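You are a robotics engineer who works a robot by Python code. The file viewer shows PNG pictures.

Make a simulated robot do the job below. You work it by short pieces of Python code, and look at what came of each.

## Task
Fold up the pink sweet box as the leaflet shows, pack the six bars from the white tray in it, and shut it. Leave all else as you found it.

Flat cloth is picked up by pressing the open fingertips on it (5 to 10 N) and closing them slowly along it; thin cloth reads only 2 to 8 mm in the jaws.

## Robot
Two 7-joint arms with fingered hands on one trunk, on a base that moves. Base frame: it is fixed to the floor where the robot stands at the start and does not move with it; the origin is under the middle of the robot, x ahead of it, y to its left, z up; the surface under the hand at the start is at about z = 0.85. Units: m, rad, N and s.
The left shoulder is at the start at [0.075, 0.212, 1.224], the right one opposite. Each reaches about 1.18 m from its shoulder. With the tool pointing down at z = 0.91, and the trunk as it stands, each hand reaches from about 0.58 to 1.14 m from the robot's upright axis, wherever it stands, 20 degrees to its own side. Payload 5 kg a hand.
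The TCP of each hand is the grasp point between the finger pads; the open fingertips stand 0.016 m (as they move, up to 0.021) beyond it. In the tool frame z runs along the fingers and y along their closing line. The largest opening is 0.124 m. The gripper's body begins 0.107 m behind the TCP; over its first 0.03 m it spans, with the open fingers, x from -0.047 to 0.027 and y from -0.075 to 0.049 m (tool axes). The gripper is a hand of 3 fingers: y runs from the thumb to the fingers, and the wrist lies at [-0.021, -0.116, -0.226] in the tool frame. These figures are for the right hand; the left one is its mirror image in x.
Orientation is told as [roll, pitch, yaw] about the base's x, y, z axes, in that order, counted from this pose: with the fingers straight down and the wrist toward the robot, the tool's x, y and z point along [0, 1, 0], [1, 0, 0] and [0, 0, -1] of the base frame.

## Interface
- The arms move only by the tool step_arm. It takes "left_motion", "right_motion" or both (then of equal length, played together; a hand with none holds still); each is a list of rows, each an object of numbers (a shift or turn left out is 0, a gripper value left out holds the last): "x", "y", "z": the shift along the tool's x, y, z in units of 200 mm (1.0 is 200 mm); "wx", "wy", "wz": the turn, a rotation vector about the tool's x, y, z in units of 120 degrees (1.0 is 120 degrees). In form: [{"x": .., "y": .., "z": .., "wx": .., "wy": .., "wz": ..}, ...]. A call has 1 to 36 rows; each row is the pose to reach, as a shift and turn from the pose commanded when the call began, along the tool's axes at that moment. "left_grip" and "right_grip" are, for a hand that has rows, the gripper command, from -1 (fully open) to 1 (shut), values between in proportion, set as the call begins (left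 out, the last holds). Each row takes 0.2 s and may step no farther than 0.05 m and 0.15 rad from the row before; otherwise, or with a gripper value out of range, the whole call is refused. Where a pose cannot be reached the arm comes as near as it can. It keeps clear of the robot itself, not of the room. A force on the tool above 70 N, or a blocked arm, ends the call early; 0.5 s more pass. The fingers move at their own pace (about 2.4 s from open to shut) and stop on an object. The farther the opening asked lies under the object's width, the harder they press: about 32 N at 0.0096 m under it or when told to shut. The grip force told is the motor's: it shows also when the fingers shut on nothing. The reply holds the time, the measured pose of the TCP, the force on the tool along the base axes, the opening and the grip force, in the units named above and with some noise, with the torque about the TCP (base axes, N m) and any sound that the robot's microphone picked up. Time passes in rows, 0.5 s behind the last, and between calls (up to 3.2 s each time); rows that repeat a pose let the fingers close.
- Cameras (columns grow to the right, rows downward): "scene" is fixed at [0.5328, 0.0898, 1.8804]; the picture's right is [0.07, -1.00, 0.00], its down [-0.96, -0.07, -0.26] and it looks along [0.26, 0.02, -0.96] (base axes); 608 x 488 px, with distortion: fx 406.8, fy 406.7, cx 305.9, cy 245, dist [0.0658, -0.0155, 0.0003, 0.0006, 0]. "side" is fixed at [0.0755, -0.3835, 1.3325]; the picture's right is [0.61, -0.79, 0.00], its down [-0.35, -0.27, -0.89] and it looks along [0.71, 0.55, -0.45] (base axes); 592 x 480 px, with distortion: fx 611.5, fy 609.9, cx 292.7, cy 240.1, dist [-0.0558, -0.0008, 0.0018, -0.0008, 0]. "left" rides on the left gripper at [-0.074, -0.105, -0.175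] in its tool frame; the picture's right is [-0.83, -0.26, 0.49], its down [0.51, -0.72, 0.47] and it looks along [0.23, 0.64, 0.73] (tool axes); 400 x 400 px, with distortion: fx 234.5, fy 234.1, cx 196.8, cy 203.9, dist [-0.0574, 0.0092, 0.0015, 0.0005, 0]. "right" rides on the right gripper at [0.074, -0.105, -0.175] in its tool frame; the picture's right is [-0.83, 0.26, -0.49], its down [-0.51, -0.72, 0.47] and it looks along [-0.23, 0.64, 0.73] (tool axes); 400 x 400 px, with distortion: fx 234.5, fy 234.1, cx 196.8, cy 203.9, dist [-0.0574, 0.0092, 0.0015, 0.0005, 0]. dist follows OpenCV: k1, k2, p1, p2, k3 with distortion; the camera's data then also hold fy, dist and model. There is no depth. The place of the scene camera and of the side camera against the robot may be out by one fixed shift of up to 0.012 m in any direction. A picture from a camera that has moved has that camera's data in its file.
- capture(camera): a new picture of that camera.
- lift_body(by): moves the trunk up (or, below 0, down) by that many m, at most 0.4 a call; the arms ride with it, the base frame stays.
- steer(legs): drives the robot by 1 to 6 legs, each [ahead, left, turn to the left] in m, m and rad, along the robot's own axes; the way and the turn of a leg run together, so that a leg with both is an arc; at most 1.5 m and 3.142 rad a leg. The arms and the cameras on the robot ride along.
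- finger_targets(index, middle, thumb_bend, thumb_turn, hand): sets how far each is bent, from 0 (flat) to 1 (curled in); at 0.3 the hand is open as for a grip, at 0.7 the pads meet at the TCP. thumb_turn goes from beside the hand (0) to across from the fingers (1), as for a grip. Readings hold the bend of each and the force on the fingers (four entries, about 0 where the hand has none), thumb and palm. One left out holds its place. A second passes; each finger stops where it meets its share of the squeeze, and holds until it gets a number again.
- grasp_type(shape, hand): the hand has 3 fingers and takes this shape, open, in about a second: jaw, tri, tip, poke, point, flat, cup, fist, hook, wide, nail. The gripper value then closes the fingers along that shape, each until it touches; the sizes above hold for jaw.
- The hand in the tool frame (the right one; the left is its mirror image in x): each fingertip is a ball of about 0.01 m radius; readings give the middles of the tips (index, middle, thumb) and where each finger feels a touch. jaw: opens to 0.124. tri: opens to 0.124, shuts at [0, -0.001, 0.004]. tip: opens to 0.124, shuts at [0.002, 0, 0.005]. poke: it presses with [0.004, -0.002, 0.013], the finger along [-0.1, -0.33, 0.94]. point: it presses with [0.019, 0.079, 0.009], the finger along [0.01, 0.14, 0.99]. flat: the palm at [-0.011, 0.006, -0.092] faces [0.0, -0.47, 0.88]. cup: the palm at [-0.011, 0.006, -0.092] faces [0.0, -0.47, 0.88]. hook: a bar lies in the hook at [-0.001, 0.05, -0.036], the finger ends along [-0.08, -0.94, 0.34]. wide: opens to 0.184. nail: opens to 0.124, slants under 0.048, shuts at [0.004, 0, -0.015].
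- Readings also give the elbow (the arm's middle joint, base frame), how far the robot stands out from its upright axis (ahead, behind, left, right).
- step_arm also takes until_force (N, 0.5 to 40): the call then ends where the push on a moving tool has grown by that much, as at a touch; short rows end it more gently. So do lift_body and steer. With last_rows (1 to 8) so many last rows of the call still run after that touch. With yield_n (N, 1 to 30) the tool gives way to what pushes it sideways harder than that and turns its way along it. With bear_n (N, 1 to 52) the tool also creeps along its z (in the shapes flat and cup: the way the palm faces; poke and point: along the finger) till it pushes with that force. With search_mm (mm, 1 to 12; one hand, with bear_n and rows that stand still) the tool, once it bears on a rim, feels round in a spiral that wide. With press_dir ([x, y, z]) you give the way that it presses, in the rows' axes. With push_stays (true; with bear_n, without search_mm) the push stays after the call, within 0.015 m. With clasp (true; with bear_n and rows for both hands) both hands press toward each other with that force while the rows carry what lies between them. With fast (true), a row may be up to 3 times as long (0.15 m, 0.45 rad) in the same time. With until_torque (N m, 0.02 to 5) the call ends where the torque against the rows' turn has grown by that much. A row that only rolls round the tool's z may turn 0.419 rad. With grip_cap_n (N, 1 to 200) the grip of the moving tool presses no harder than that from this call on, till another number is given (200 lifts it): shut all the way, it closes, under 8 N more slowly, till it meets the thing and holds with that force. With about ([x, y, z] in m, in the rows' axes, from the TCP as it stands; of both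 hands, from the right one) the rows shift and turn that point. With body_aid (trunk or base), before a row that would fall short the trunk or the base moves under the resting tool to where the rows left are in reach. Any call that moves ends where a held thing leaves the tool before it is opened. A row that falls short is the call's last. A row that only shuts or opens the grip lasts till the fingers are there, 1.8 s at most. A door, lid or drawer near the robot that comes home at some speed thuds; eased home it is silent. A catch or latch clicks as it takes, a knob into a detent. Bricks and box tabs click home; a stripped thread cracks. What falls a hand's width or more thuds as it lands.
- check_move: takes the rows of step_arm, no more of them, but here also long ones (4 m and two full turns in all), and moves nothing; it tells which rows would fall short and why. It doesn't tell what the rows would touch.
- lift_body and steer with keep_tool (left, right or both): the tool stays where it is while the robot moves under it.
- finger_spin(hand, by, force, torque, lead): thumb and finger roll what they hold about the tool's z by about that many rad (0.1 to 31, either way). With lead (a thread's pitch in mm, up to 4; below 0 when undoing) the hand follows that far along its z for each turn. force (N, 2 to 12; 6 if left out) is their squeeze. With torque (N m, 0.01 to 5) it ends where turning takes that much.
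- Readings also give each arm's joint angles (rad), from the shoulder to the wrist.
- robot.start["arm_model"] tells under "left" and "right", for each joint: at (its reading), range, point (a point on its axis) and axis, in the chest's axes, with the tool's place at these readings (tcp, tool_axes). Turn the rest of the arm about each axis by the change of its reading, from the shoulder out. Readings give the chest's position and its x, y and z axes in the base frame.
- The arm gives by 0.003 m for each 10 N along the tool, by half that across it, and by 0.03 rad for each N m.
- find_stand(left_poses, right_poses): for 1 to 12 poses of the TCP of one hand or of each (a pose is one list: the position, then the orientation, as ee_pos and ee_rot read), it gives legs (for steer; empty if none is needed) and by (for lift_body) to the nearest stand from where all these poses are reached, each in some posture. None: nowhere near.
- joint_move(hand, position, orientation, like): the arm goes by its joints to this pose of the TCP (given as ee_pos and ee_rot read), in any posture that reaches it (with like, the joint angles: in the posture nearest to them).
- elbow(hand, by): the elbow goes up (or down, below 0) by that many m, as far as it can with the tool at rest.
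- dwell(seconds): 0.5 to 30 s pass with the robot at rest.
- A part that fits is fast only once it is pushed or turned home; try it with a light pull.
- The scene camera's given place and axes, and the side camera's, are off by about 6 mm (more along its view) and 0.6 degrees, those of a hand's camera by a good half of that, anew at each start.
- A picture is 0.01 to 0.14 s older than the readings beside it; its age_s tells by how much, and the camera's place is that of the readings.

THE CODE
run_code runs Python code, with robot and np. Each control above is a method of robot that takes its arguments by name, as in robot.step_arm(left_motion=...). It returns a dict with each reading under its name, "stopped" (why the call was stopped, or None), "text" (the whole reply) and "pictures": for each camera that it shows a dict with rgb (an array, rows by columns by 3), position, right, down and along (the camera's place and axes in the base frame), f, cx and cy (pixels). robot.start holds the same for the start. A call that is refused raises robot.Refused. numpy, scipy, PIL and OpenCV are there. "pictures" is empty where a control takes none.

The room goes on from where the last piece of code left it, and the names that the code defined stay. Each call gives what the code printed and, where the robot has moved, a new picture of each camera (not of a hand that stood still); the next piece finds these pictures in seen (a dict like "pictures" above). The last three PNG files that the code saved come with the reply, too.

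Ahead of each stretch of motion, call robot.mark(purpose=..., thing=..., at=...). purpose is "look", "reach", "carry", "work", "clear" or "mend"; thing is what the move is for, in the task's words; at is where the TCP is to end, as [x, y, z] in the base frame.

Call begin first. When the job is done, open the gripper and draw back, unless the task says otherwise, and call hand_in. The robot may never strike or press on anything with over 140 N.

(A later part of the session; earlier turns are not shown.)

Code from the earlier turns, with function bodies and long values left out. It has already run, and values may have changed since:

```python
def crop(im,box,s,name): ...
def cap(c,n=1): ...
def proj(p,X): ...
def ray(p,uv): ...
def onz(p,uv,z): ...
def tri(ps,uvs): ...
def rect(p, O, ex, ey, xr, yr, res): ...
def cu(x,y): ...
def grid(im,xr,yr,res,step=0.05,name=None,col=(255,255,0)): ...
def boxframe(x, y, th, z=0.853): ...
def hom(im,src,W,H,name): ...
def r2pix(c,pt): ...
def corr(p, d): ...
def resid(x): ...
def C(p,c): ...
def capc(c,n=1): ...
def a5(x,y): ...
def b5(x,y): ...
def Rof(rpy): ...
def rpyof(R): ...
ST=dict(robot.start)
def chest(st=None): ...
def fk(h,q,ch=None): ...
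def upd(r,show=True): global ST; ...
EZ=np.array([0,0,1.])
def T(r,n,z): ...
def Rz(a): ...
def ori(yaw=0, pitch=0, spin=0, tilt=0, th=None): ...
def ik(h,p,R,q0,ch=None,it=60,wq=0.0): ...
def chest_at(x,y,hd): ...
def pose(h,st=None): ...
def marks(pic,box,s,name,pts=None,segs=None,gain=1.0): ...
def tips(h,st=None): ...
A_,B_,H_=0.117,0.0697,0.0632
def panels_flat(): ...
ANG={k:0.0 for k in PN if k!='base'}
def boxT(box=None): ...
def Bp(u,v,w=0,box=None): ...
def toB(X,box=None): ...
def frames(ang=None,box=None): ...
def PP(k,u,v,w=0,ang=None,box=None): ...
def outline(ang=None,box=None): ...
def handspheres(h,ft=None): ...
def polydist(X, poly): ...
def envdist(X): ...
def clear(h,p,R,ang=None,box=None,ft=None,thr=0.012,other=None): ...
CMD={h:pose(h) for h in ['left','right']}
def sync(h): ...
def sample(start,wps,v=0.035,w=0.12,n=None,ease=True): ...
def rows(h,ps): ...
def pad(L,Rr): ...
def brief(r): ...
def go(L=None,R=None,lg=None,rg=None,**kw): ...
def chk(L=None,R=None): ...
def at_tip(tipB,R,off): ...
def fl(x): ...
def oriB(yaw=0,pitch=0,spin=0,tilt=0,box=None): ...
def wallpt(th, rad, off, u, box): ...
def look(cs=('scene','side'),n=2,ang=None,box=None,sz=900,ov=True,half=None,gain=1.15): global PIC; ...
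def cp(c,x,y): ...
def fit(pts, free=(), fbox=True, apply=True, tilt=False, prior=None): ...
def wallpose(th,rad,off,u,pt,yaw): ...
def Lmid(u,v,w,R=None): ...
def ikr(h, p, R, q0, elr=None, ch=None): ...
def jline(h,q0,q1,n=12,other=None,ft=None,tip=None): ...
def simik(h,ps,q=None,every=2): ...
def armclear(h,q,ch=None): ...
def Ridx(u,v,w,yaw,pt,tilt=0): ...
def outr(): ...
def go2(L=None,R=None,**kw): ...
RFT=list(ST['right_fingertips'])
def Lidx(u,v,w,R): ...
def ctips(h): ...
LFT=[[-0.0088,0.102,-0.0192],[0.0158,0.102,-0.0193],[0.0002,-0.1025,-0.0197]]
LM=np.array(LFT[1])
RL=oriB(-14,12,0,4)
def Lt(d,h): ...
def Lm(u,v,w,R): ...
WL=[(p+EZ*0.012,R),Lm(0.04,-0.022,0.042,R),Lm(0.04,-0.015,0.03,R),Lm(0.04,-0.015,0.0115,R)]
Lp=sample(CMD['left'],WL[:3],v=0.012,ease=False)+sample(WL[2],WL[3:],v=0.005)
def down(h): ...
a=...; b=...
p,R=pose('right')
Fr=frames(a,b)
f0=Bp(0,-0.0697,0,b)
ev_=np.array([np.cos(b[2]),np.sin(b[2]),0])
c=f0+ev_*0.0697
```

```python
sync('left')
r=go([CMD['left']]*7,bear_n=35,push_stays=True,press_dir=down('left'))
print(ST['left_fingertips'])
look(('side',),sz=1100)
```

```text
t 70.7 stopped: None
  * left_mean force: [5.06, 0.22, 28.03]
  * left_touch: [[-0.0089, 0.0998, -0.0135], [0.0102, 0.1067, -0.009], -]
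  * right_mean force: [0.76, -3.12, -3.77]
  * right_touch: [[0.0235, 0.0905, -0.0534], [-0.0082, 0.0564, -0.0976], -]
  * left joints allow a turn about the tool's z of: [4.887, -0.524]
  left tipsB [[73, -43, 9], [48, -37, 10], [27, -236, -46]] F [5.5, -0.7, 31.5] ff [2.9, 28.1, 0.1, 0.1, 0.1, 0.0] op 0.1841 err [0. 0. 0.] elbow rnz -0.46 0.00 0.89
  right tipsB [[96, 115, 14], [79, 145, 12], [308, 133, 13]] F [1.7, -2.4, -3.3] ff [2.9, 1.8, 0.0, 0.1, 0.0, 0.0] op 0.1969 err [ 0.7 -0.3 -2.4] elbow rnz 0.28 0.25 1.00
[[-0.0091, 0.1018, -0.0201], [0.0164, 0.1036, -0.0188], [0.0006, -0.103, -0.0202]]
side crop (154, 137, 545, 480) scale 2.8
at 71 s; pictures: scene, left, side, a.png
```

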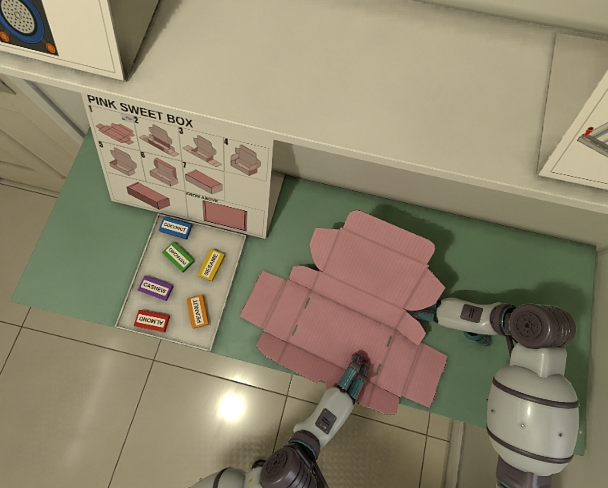

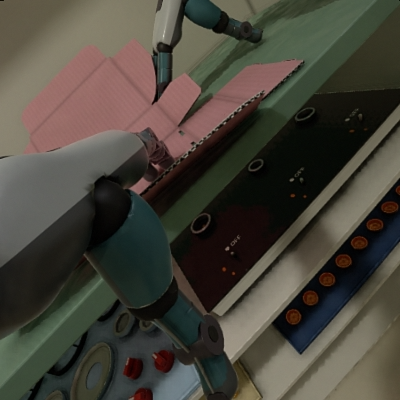

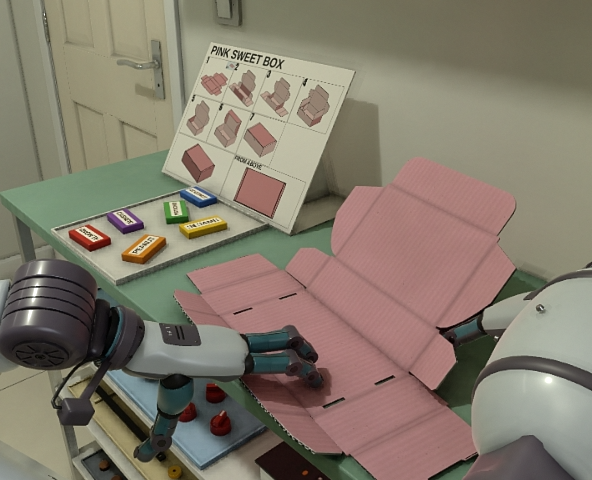

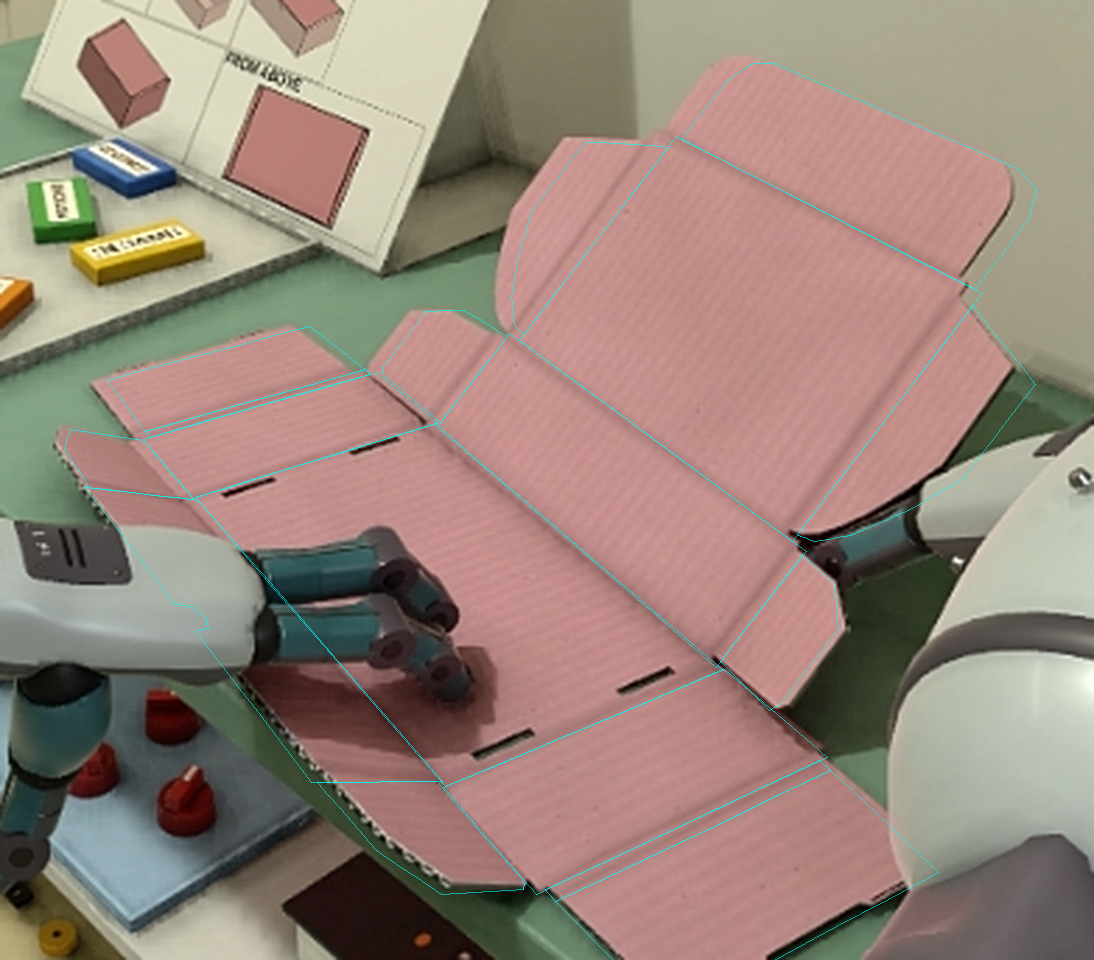

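```python
fit([('side','innerL',-.248,-.0633,90,383),('side','innerL',-.248,.0633,294,325),('side','base',.1098,-.0367,503,743),('side','base',.1098,.0367,646,680),('side','base',-.1098,.0367,374,446),('side','base',-.1098,-.0367,248,487),('side','lid',.1053,.2683,967,290),('side','dustR',.1596,.2425,1012,367),('side','dustL',-.1596,.2425,565,137),('side','earBR',.1784,.1147,846,630),('side','earBL',-.1784,.1147,408,312),('side','earFL',-.1784,-.1147,52,440)],free=('back','lid','dustR','earBR','front'))
def backpose(th,u=0.088,rad=0.05,off=0.0105,yaw=93,pt=-4):
    a=np.radians(th);return Ridx(u,B_+rad*np.cos(a)+off*np.sin(a),-0.001+rad*np.sin(a)-off*np.cos(a),yaw,pt)
sync('right')
spec=[(50,.094,.048,.014,92,-4),(70,.092,.049,.012,94,-1),(90,.09,.05,.0105,95,2),(110,.088,.05,.0105,94,2),(130,.088,.05,.0105,92,1),(145,.088,.05,.0105,91,0)]
WR=[backpose(*s_) for s_ in spec]
for w,s_ in zip(WR,spec):
    an={'back':s_[0],'earBR':5,'dustR':0,'lid':0}
    print(s_[0],clear('right',*w,ang=an,ft=RFT,other=CMD['left']+(LFT,)),{k:v for k,v in clear('left',*pose('left'),ang=an,ft=LFT).items() if 'base' not in k and 'table' not in k})
Rp=sample(CMD['right'],WR,v=0.011);chk(None,Rp);simik('right',Rp,every=4)
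```

```text
box r -0.0913 n 0.5892 yaw -11.0 [0.8523] {'back': 44.6, 'lid': 0.4, 'dustR': 17.3, 'earBR': 23.0, 'front': 20.3} res [ 0.1  0.1 -1.2  0.7 -0.2  0.1 -0.6  0.1  0.1  0.   0.3  0.  -0.1 -1.3  0.2 -0.2  0.4  1.1 -0.   0.   0.2 -0.4  0.5  0.1]
50 {'index-back': -8.1, 'index-lid': -9.6, 'middle-lid': 6.2, 'index-dustR': -9.5, 'middle-dustR': -11.9, 'palm-dustR': -6.1, 'index-earBR': 0.8} {}
70 {'index-back': -3.7, 'index-lid': -7.8, 'index-dustR': -12.0, 'middle-dustR': 8.8, 'palm-dustR': -10.2, 'index-earBR': 4.9} {}
90 {'index-back': -0.5, 'index-lid': 0.5, 'index-dustR': 1.1, 'palm-dustR': 7.1, 'index-earBR': 8.6} {}
110 {'index-back': -0.5, 'index-lid': 3.7, 'index-dustR': 7.9} {}
130 {'index-back': -0.5, 'index-lid': 5.6, 'index-dustR': 11.9} {}
145 {'index-back': -0.5, 'index-lid': 5.6} {}
every row is in reach
right fingertips at the last pose, as now bent (base frame): [[0.598, -0.098, 0.89], [0.632, -0.093, 0.889], [0.541, -0.302, 0.873]]
0 [ 0.74  0.42 -0.19  1.38  1.03 -1.66 -1.19] 0.0 el 0.27 0.25 1.00 {}
4 [ 0.7   0.41 -0.15  1.45  1.13 -1.7  -1.22] 0.0 el 0.27 0.23 0.99 {}
8 [ 0.6   0.43 -0.12  1.6   1.1  -1.68 -1.12] 0.0002 el 0.28 0.19 0.97 {}
10 [ 0.57  0.43 -0.12  1.64  1.09 -1.68 -1.1 ] 0.0 el 0.28 0.18 0.96 {}
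at 71 s; pictures: scene, side
```

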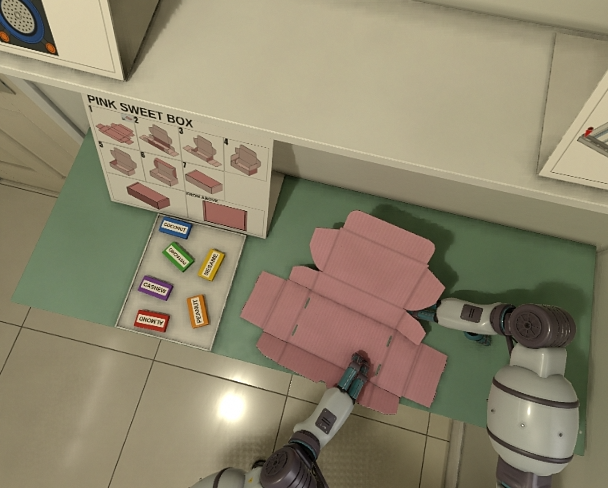

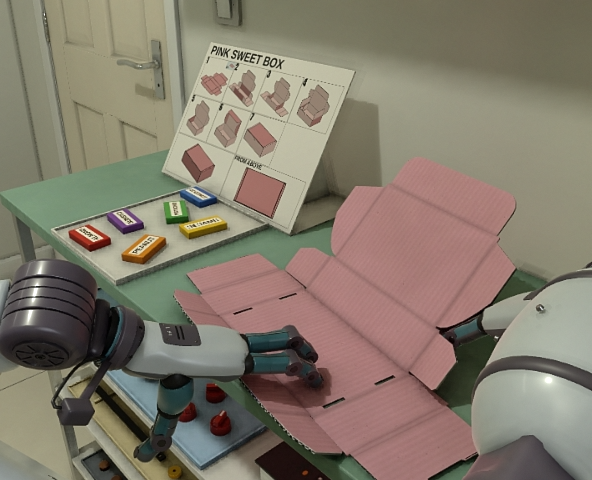

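```python
robot.mark(purpose='work',thing='back wall of the box',at=fl(WR[-1][0]))
r=go2(None,Rp)
ANG.update(back=145,earBR=5,dustR=0,lid=0)
print(ST['right_fingertips'])
look(('side','left','scene'),sz=1100)
```

```text
t 73.4 stopped: None
  * left_touch: [[-0.0094, 0.0992, -0.0111], [0.0096, 0.1065, -0.008], -]
  * right_touch: [[0.0115, 0.116, -0.0248], -, -]
  * right joints allow a turn about the tool's z of: [2.269, -2.443]
  left tipsB [[73, -45, 11], [51, -39, 12], [25, -235, -47]] F [0.3, 5.0, 36.5] ff [3.0, 33.6, 0.0, 0.0, 0.0, 0.1] op 0.1837 err [-1.7  0.1  1.6] elbow rnz -0.46 0.00 0.90
  right tipsB [[90, 51, 49], [75, 71, 47], [301, 49, 24]] F [8.6, -11.3, 7.1] ff [13.2, 0.0, 0.0, 0.0, 0.1, 0.0] op 0.1983 err [ 0.8 -2.4  7.1] elbow rnz 0.28 0.18 0.96
[[0.0052, 0.1159, -0.027], [-0.0147, 0.1305, -0.0246], [0.0035, -0.0966, -0.0088]]
side crop (147, 218, 509, 480) scale 3.0
left crop (0, 0, 400, 400) scale 2.8
scene crop (216, 248, 467, 437) scale 4.4
at 73 s; pictures: scene, right, side, a.png, b.png, c.png
```

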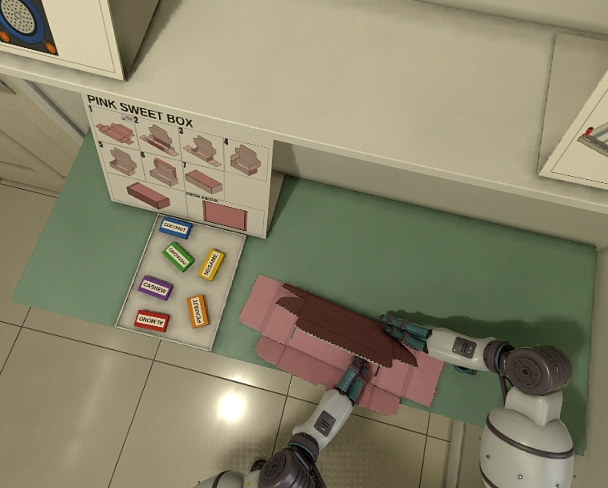

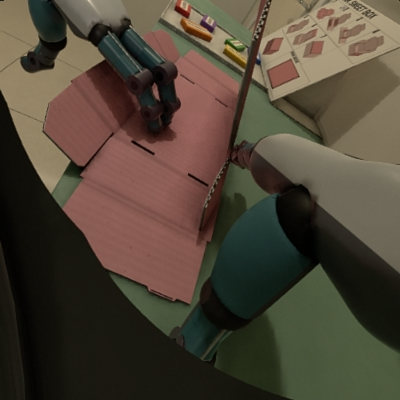

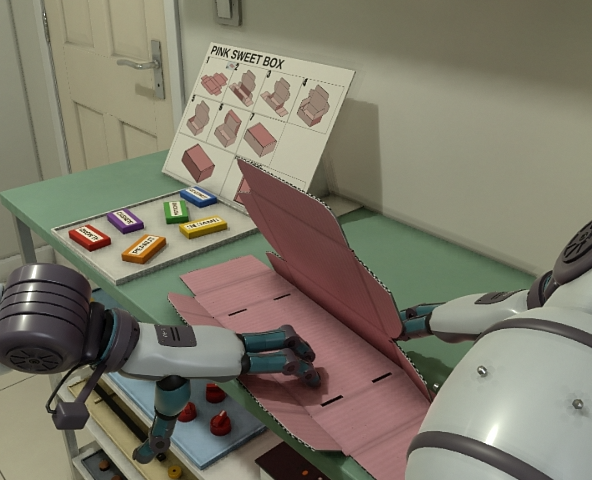

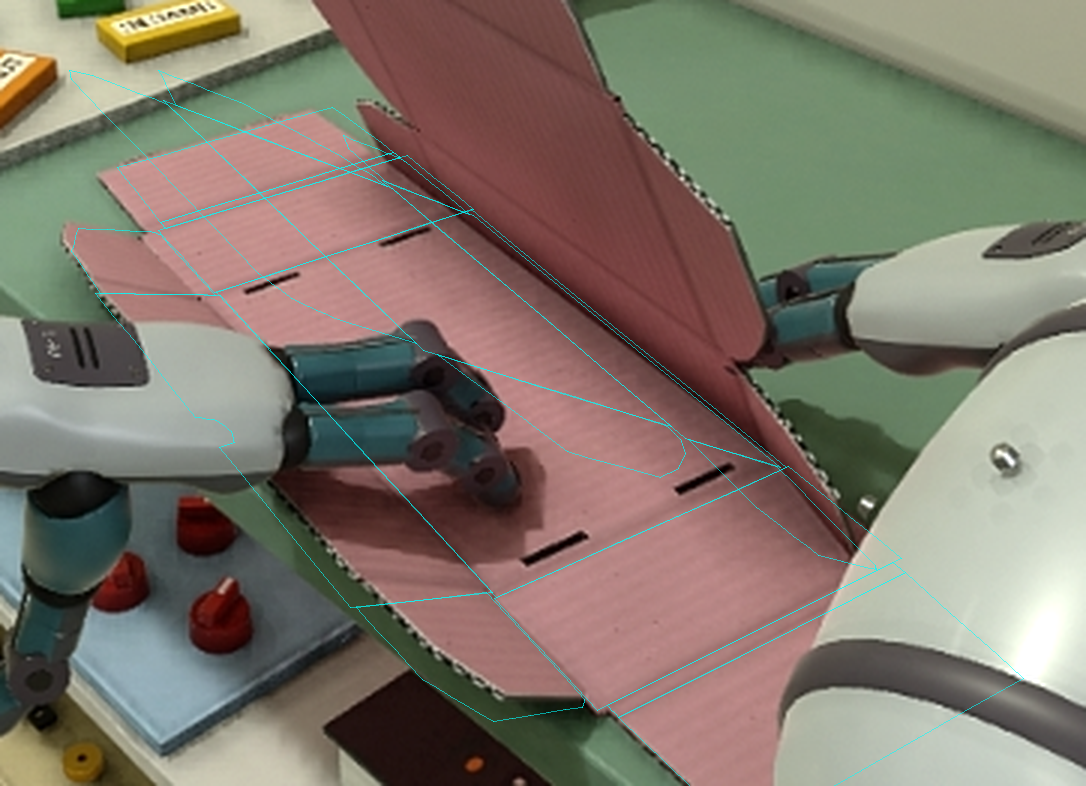

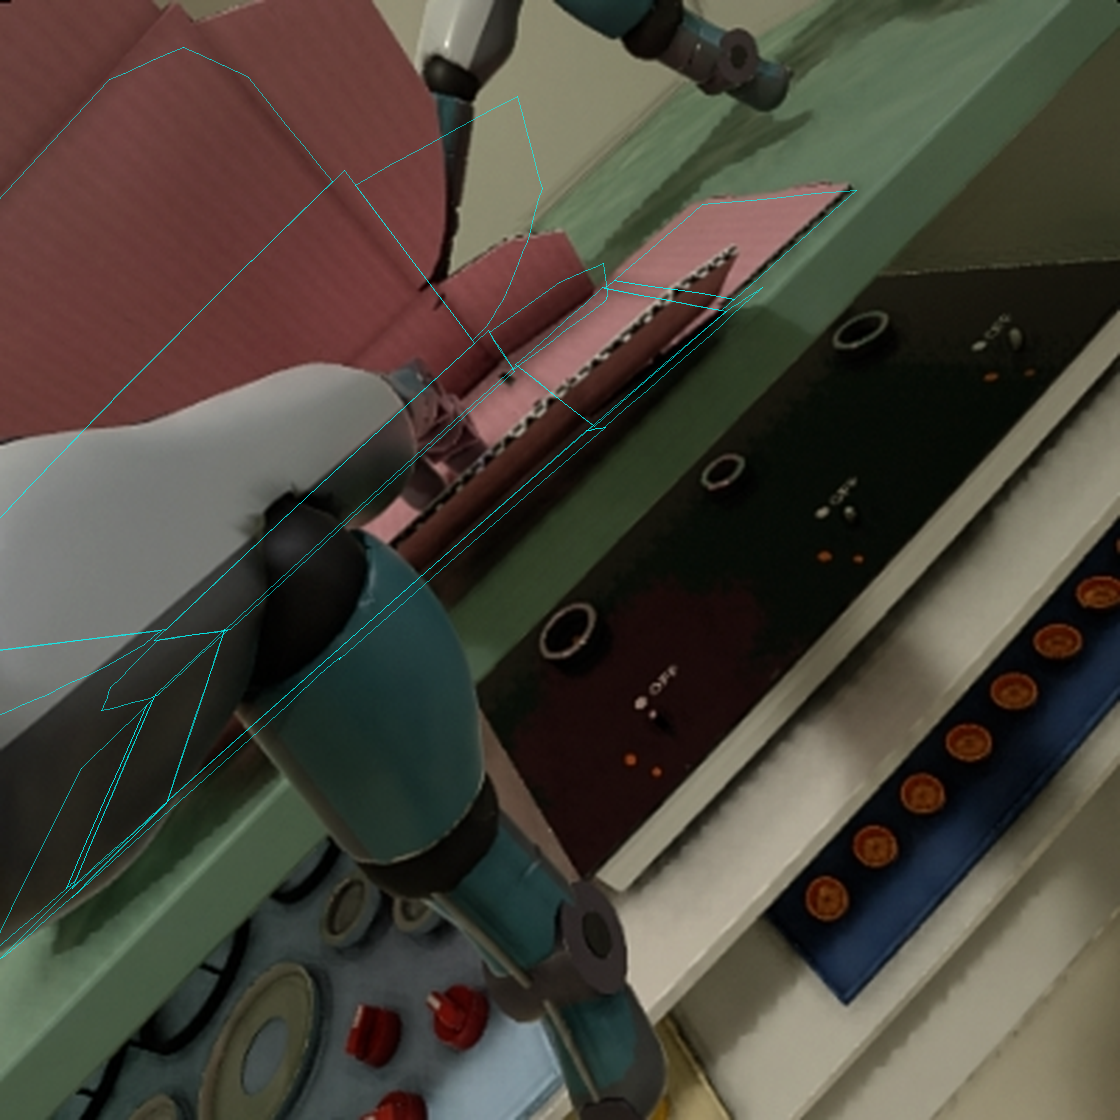

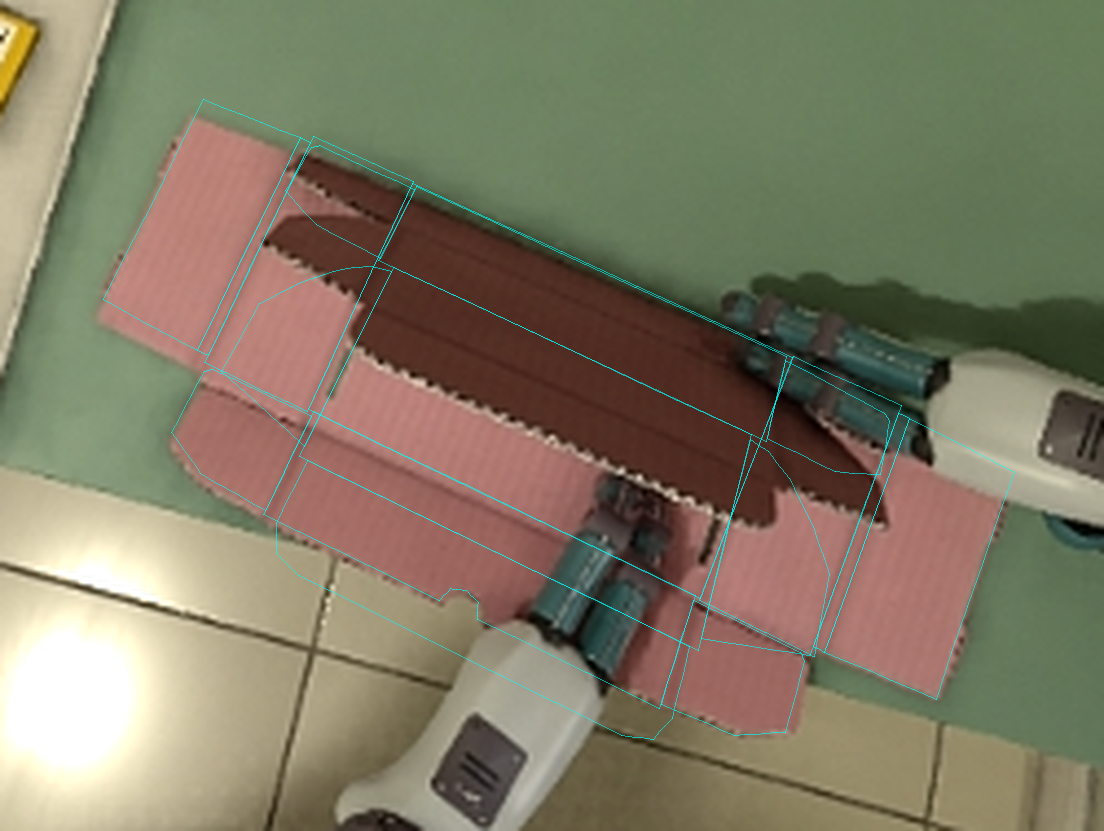

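```python
ANG.update(back=107,front=33)
pr=capc('right',4)
marks(pr,(120,100,300,300),6,'a.png',None,gain=1.9)
PIC['right']=pr;pr['crop']=((120,100,300,300),6)
marks(PIC['side'],(340,290,450,420),8,'b.png',None,gain=1.4)
marks(PIC['left'],(130,50,270,170),8,'c.png',None,gain=1.8)
```

```text
at 73 s; pictures: a.png, b.png, c.png
```

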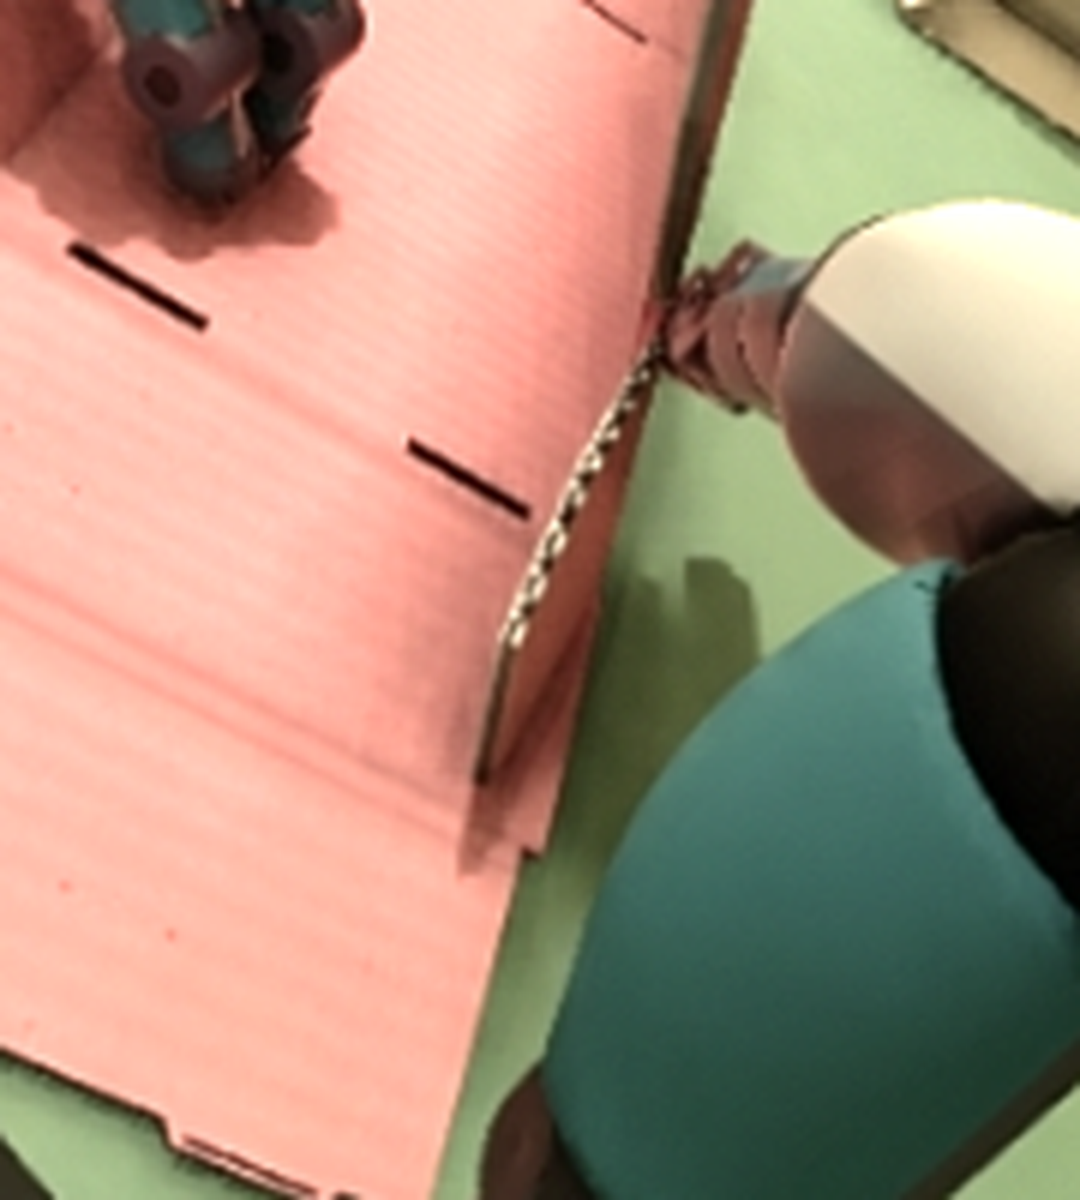

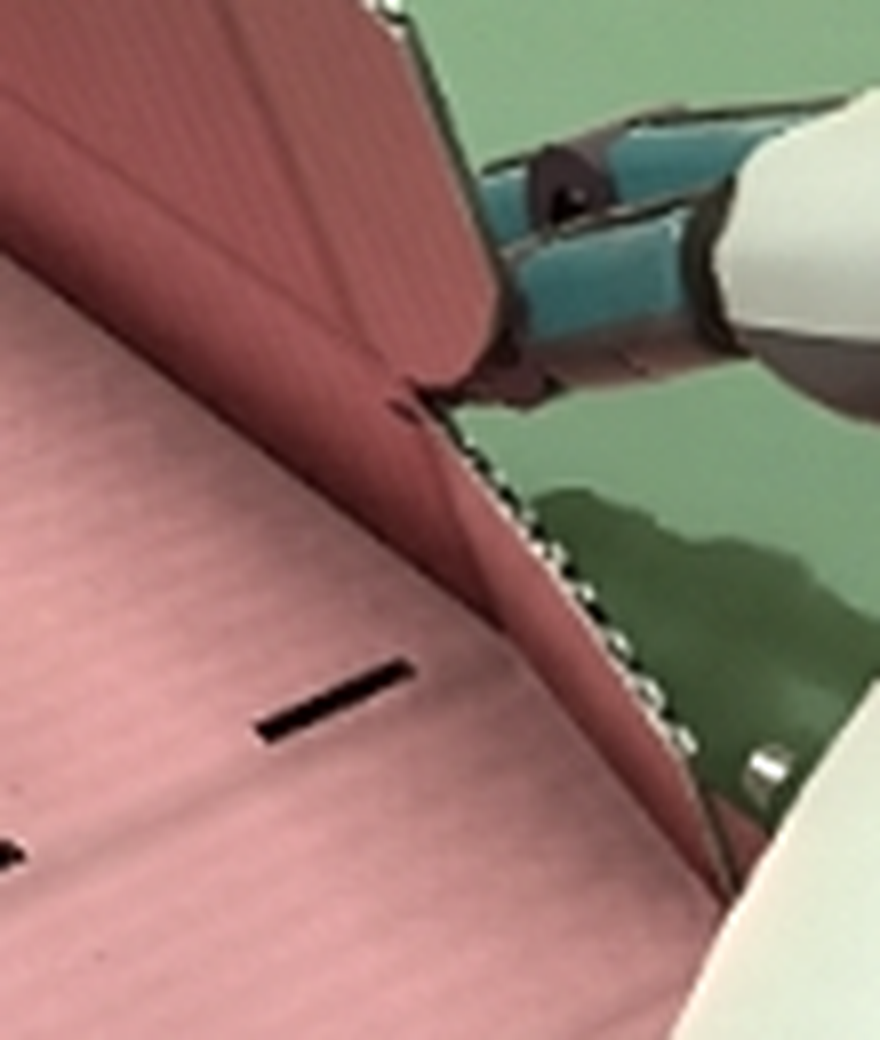

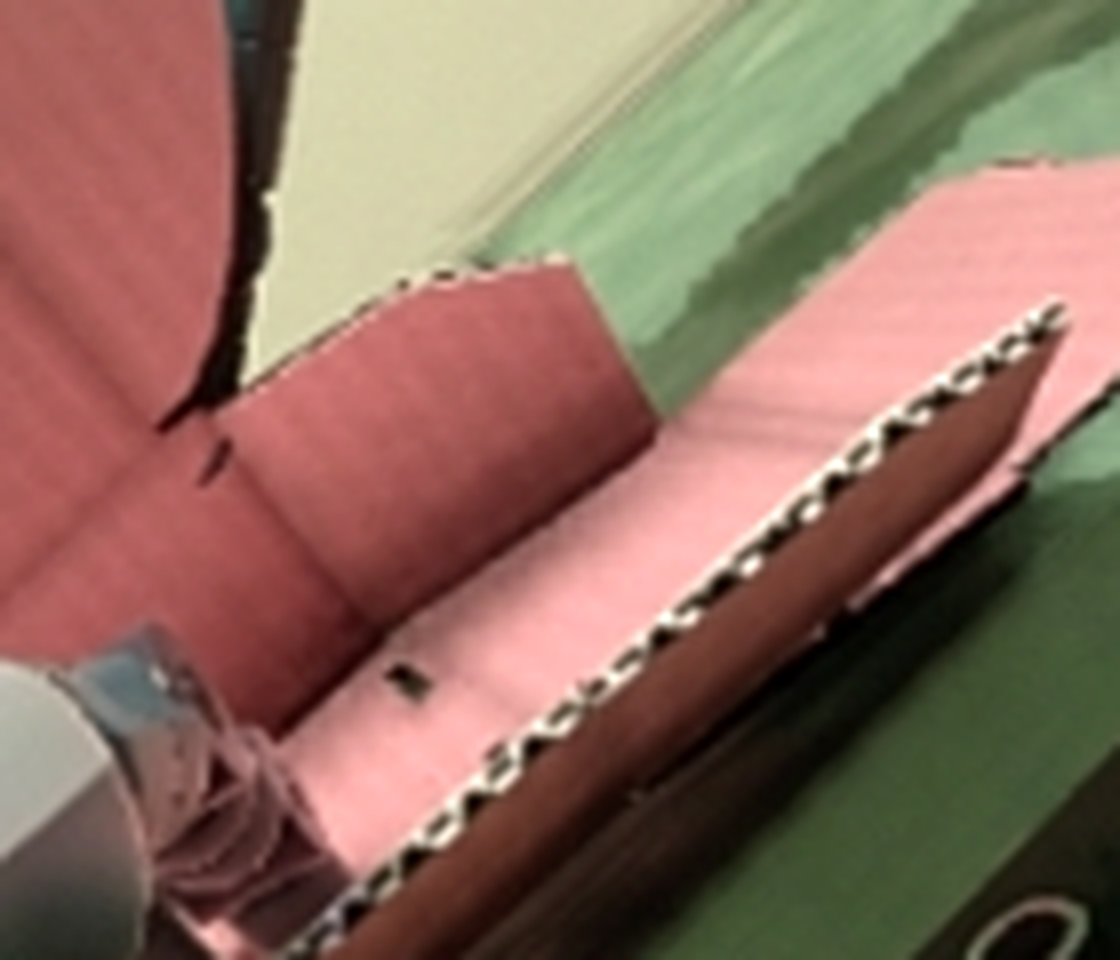

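```python
look(('side','right','scene'),sz=1200,ov=False,gain=1.4,ang={'back':107})
```

```text
side crop (151, 122, 509, 480) scale 3.4
right crop (0, 0, 400, 400) scale 3.0
scene crop (216, 248, 467, 434) scale 4.8
at 73 s; pictures: a.png, b.png, c.png
```

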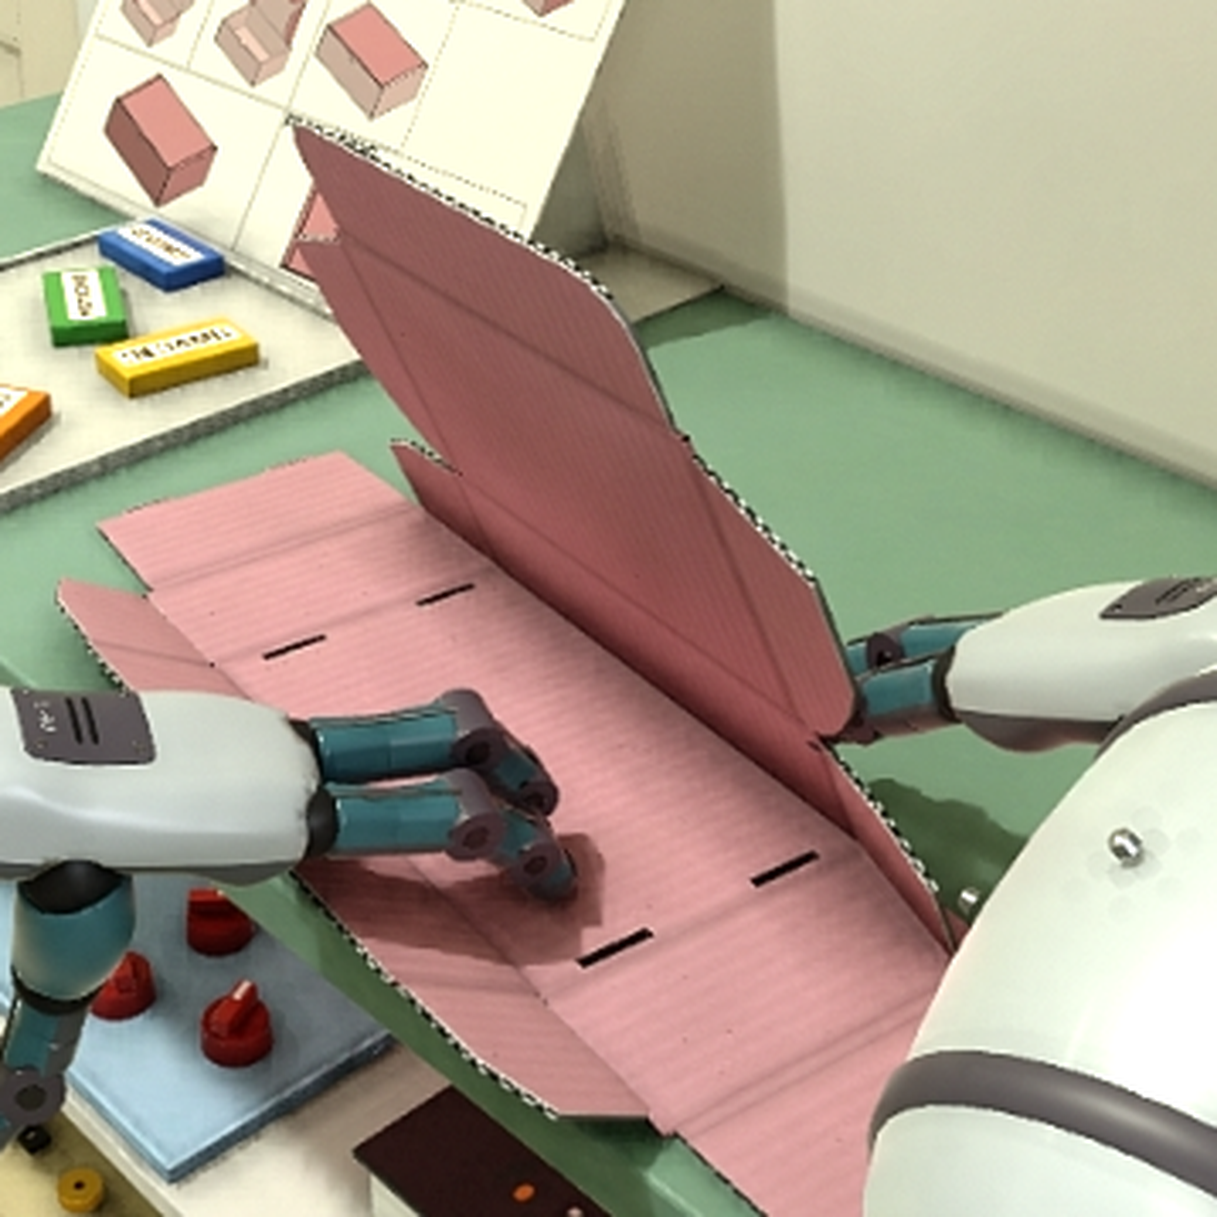

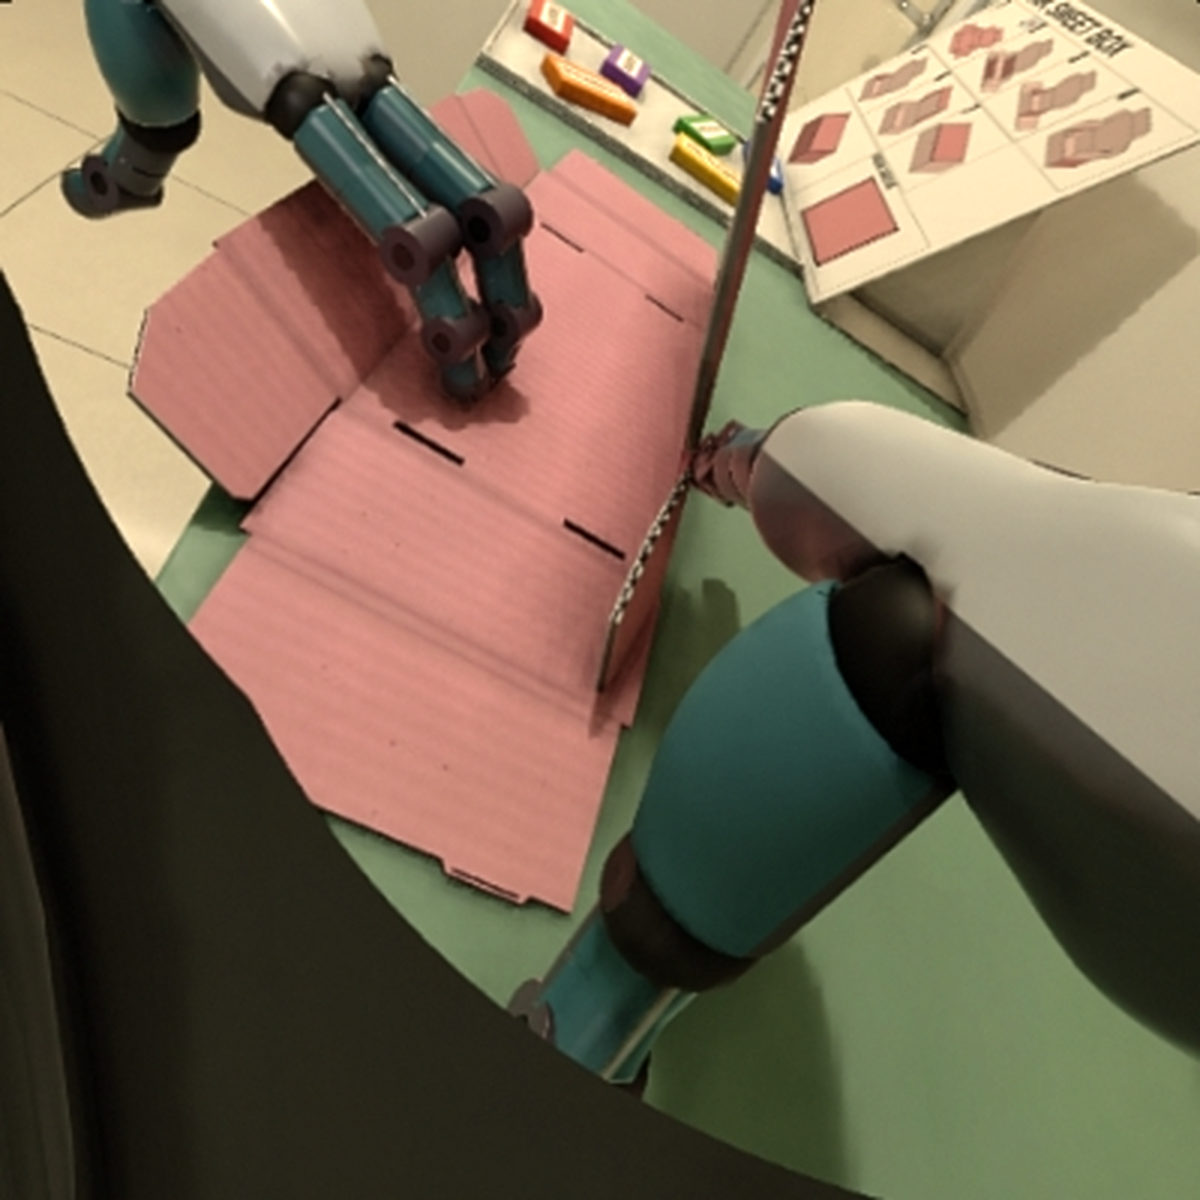

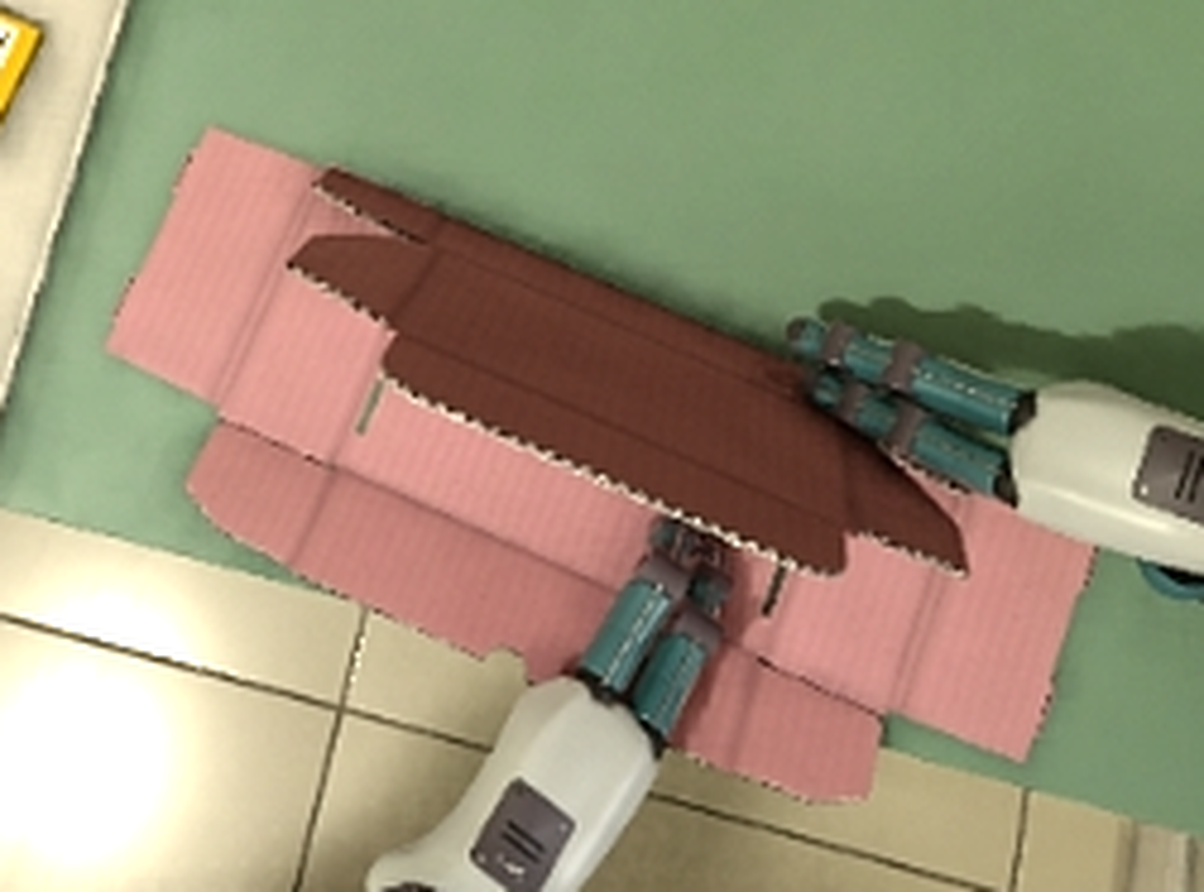

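```python
ANG.update(earBR=10)
fit([('side','innerL',-.248,-.0633,97,525),('side','innerL',-.248,.0633,338,450),('side','base',.1098,-.0367,616,948),('side','base',.1098,.0367,785,868),('side','base',-.1098,.0367,445,594),('side','base',-.1098,-.0367,294,647),('side','lid',.1053,.2683,685,440),('side','dustR',.1596,.2425,813,580),('side','dustL',-.1596,.2425,292,243),('side','earBL',-.1784,.1147,390,445),('side','earFL',-.1784,-.1147,54,598),('side','earBR',.1784,.1147,937,900),
('scene','innerL',-.248,.0633,211,126),('scene','innerL',-.248,-.0633,106,349),('scene','innerR',.248,-.0633,1023,762),('scene','dustR',.1596,.2425,966,577),('scene','dustL',-.1596,.2425,286,266),('scene','earFR',.1784,-.1147,868,797),('scene','earBL',-.1784,.1147,312,186)],free=('back','lid','dustR','earBR','front','earBL'))
pr=PIC['right']
for nm,pt in [('ear bottom tip',(600,692)),('side corner',(629,727)),('ear root',(660,590))]: print(nm,toB(onz(pr,[cp('right',*pt)],0.8523)))
```

```text
box r -0.0946 n 0.5857 yaw -9.3 [0.8523] {'back': 117.2, 'lid': -3.9, 'dustR': 5.6, 'earBR': 8.9, 'front': 17.8, 'earBL': -1.7} res [-0.3 -0.7 -0.   0.1 -0.1  1.1 -0.3  1.2  0.2 -0.1  0.3 -0.3  0.8  4.2  0.6  6.6  0.2 -1.1 -0.7 -1.  -0.2 -0.3 -0.  -0.1 -1.3 -0.3 -1.  -0.4 -0.2 -1.3  0.3
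 -0.2 -0.   0.3 -2.   0.1 -0.4 -0.1]
ear bottom tip [[0.1683 0.055  0.    ]]
side corner [[0.176  0.0689 0.    ]]
ear root [[0.1069 0.0705 0.    ]]
at 73 s; pictures: none, as the robot has not moved
```

```python
WR=[backpose(112,.088,.052,.012,92,1),backpose(90,.092,.055,.014,94,1),Ridx(0.125,0.112,0.055,92,-1),Ridx(0.2,0.125,0.06,86,-3)]
Rp=sample(CMD['right'],WR,v=0.015)
robot.mark(purpose='clear',thing='back wall of the box',at=fl(WR[-1][0]))
r=go2(None,Rp)
ANG.update(back=70,lid=0)
print(ST['right_fingertips'],outr())
look(('side','left','scene'),sz=1200,gain=1.3)
```

```text
t 76.7 stopped: None
  * left_touch: [[-0.009, 0.1002, -0.0123], [0.0095, 0.107, -0.0087], -]
  * right joints allow a turn about the tool's z of: [3.316, -2.094]
  left tipsB [[74, -43, 8], [52, -39, 9], [19, -233, -49]] F [-0.9, 3.7, 34.5] ff [4.9, 29.5, 0.0, 0.0, 0.1, 0.1] op 0.1837 err [-2.6  1.6 -1.4] elbow rnz -0.46 0.00 0.89
  right tipsB [[198, 122, 64], [184, 153, 62], [410, 120, 56]] F [0.7, -0.2, 0.1] ff [0.1, 0.0, 0.0, 0.1, 0.0, 0.0] op 0.1978 err [-2.1  3.3  2.1] elbow rnz 0.33 0.24 1.01
[[0.0156, 0.1148, -0.026], [-0.0147, 0.1305, -0.0246], [0.0035, -0.0966, -0.0088]] 0.445
side crop (142, 105, 508, 480) scale 3.2
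left crop (0, 0, 400, 400) scale 3.0
scene crop (214, 216, 466, 436) scale 4.8
at 77 s; pictures: scene, right, side, a.png, b.png, c.png
```

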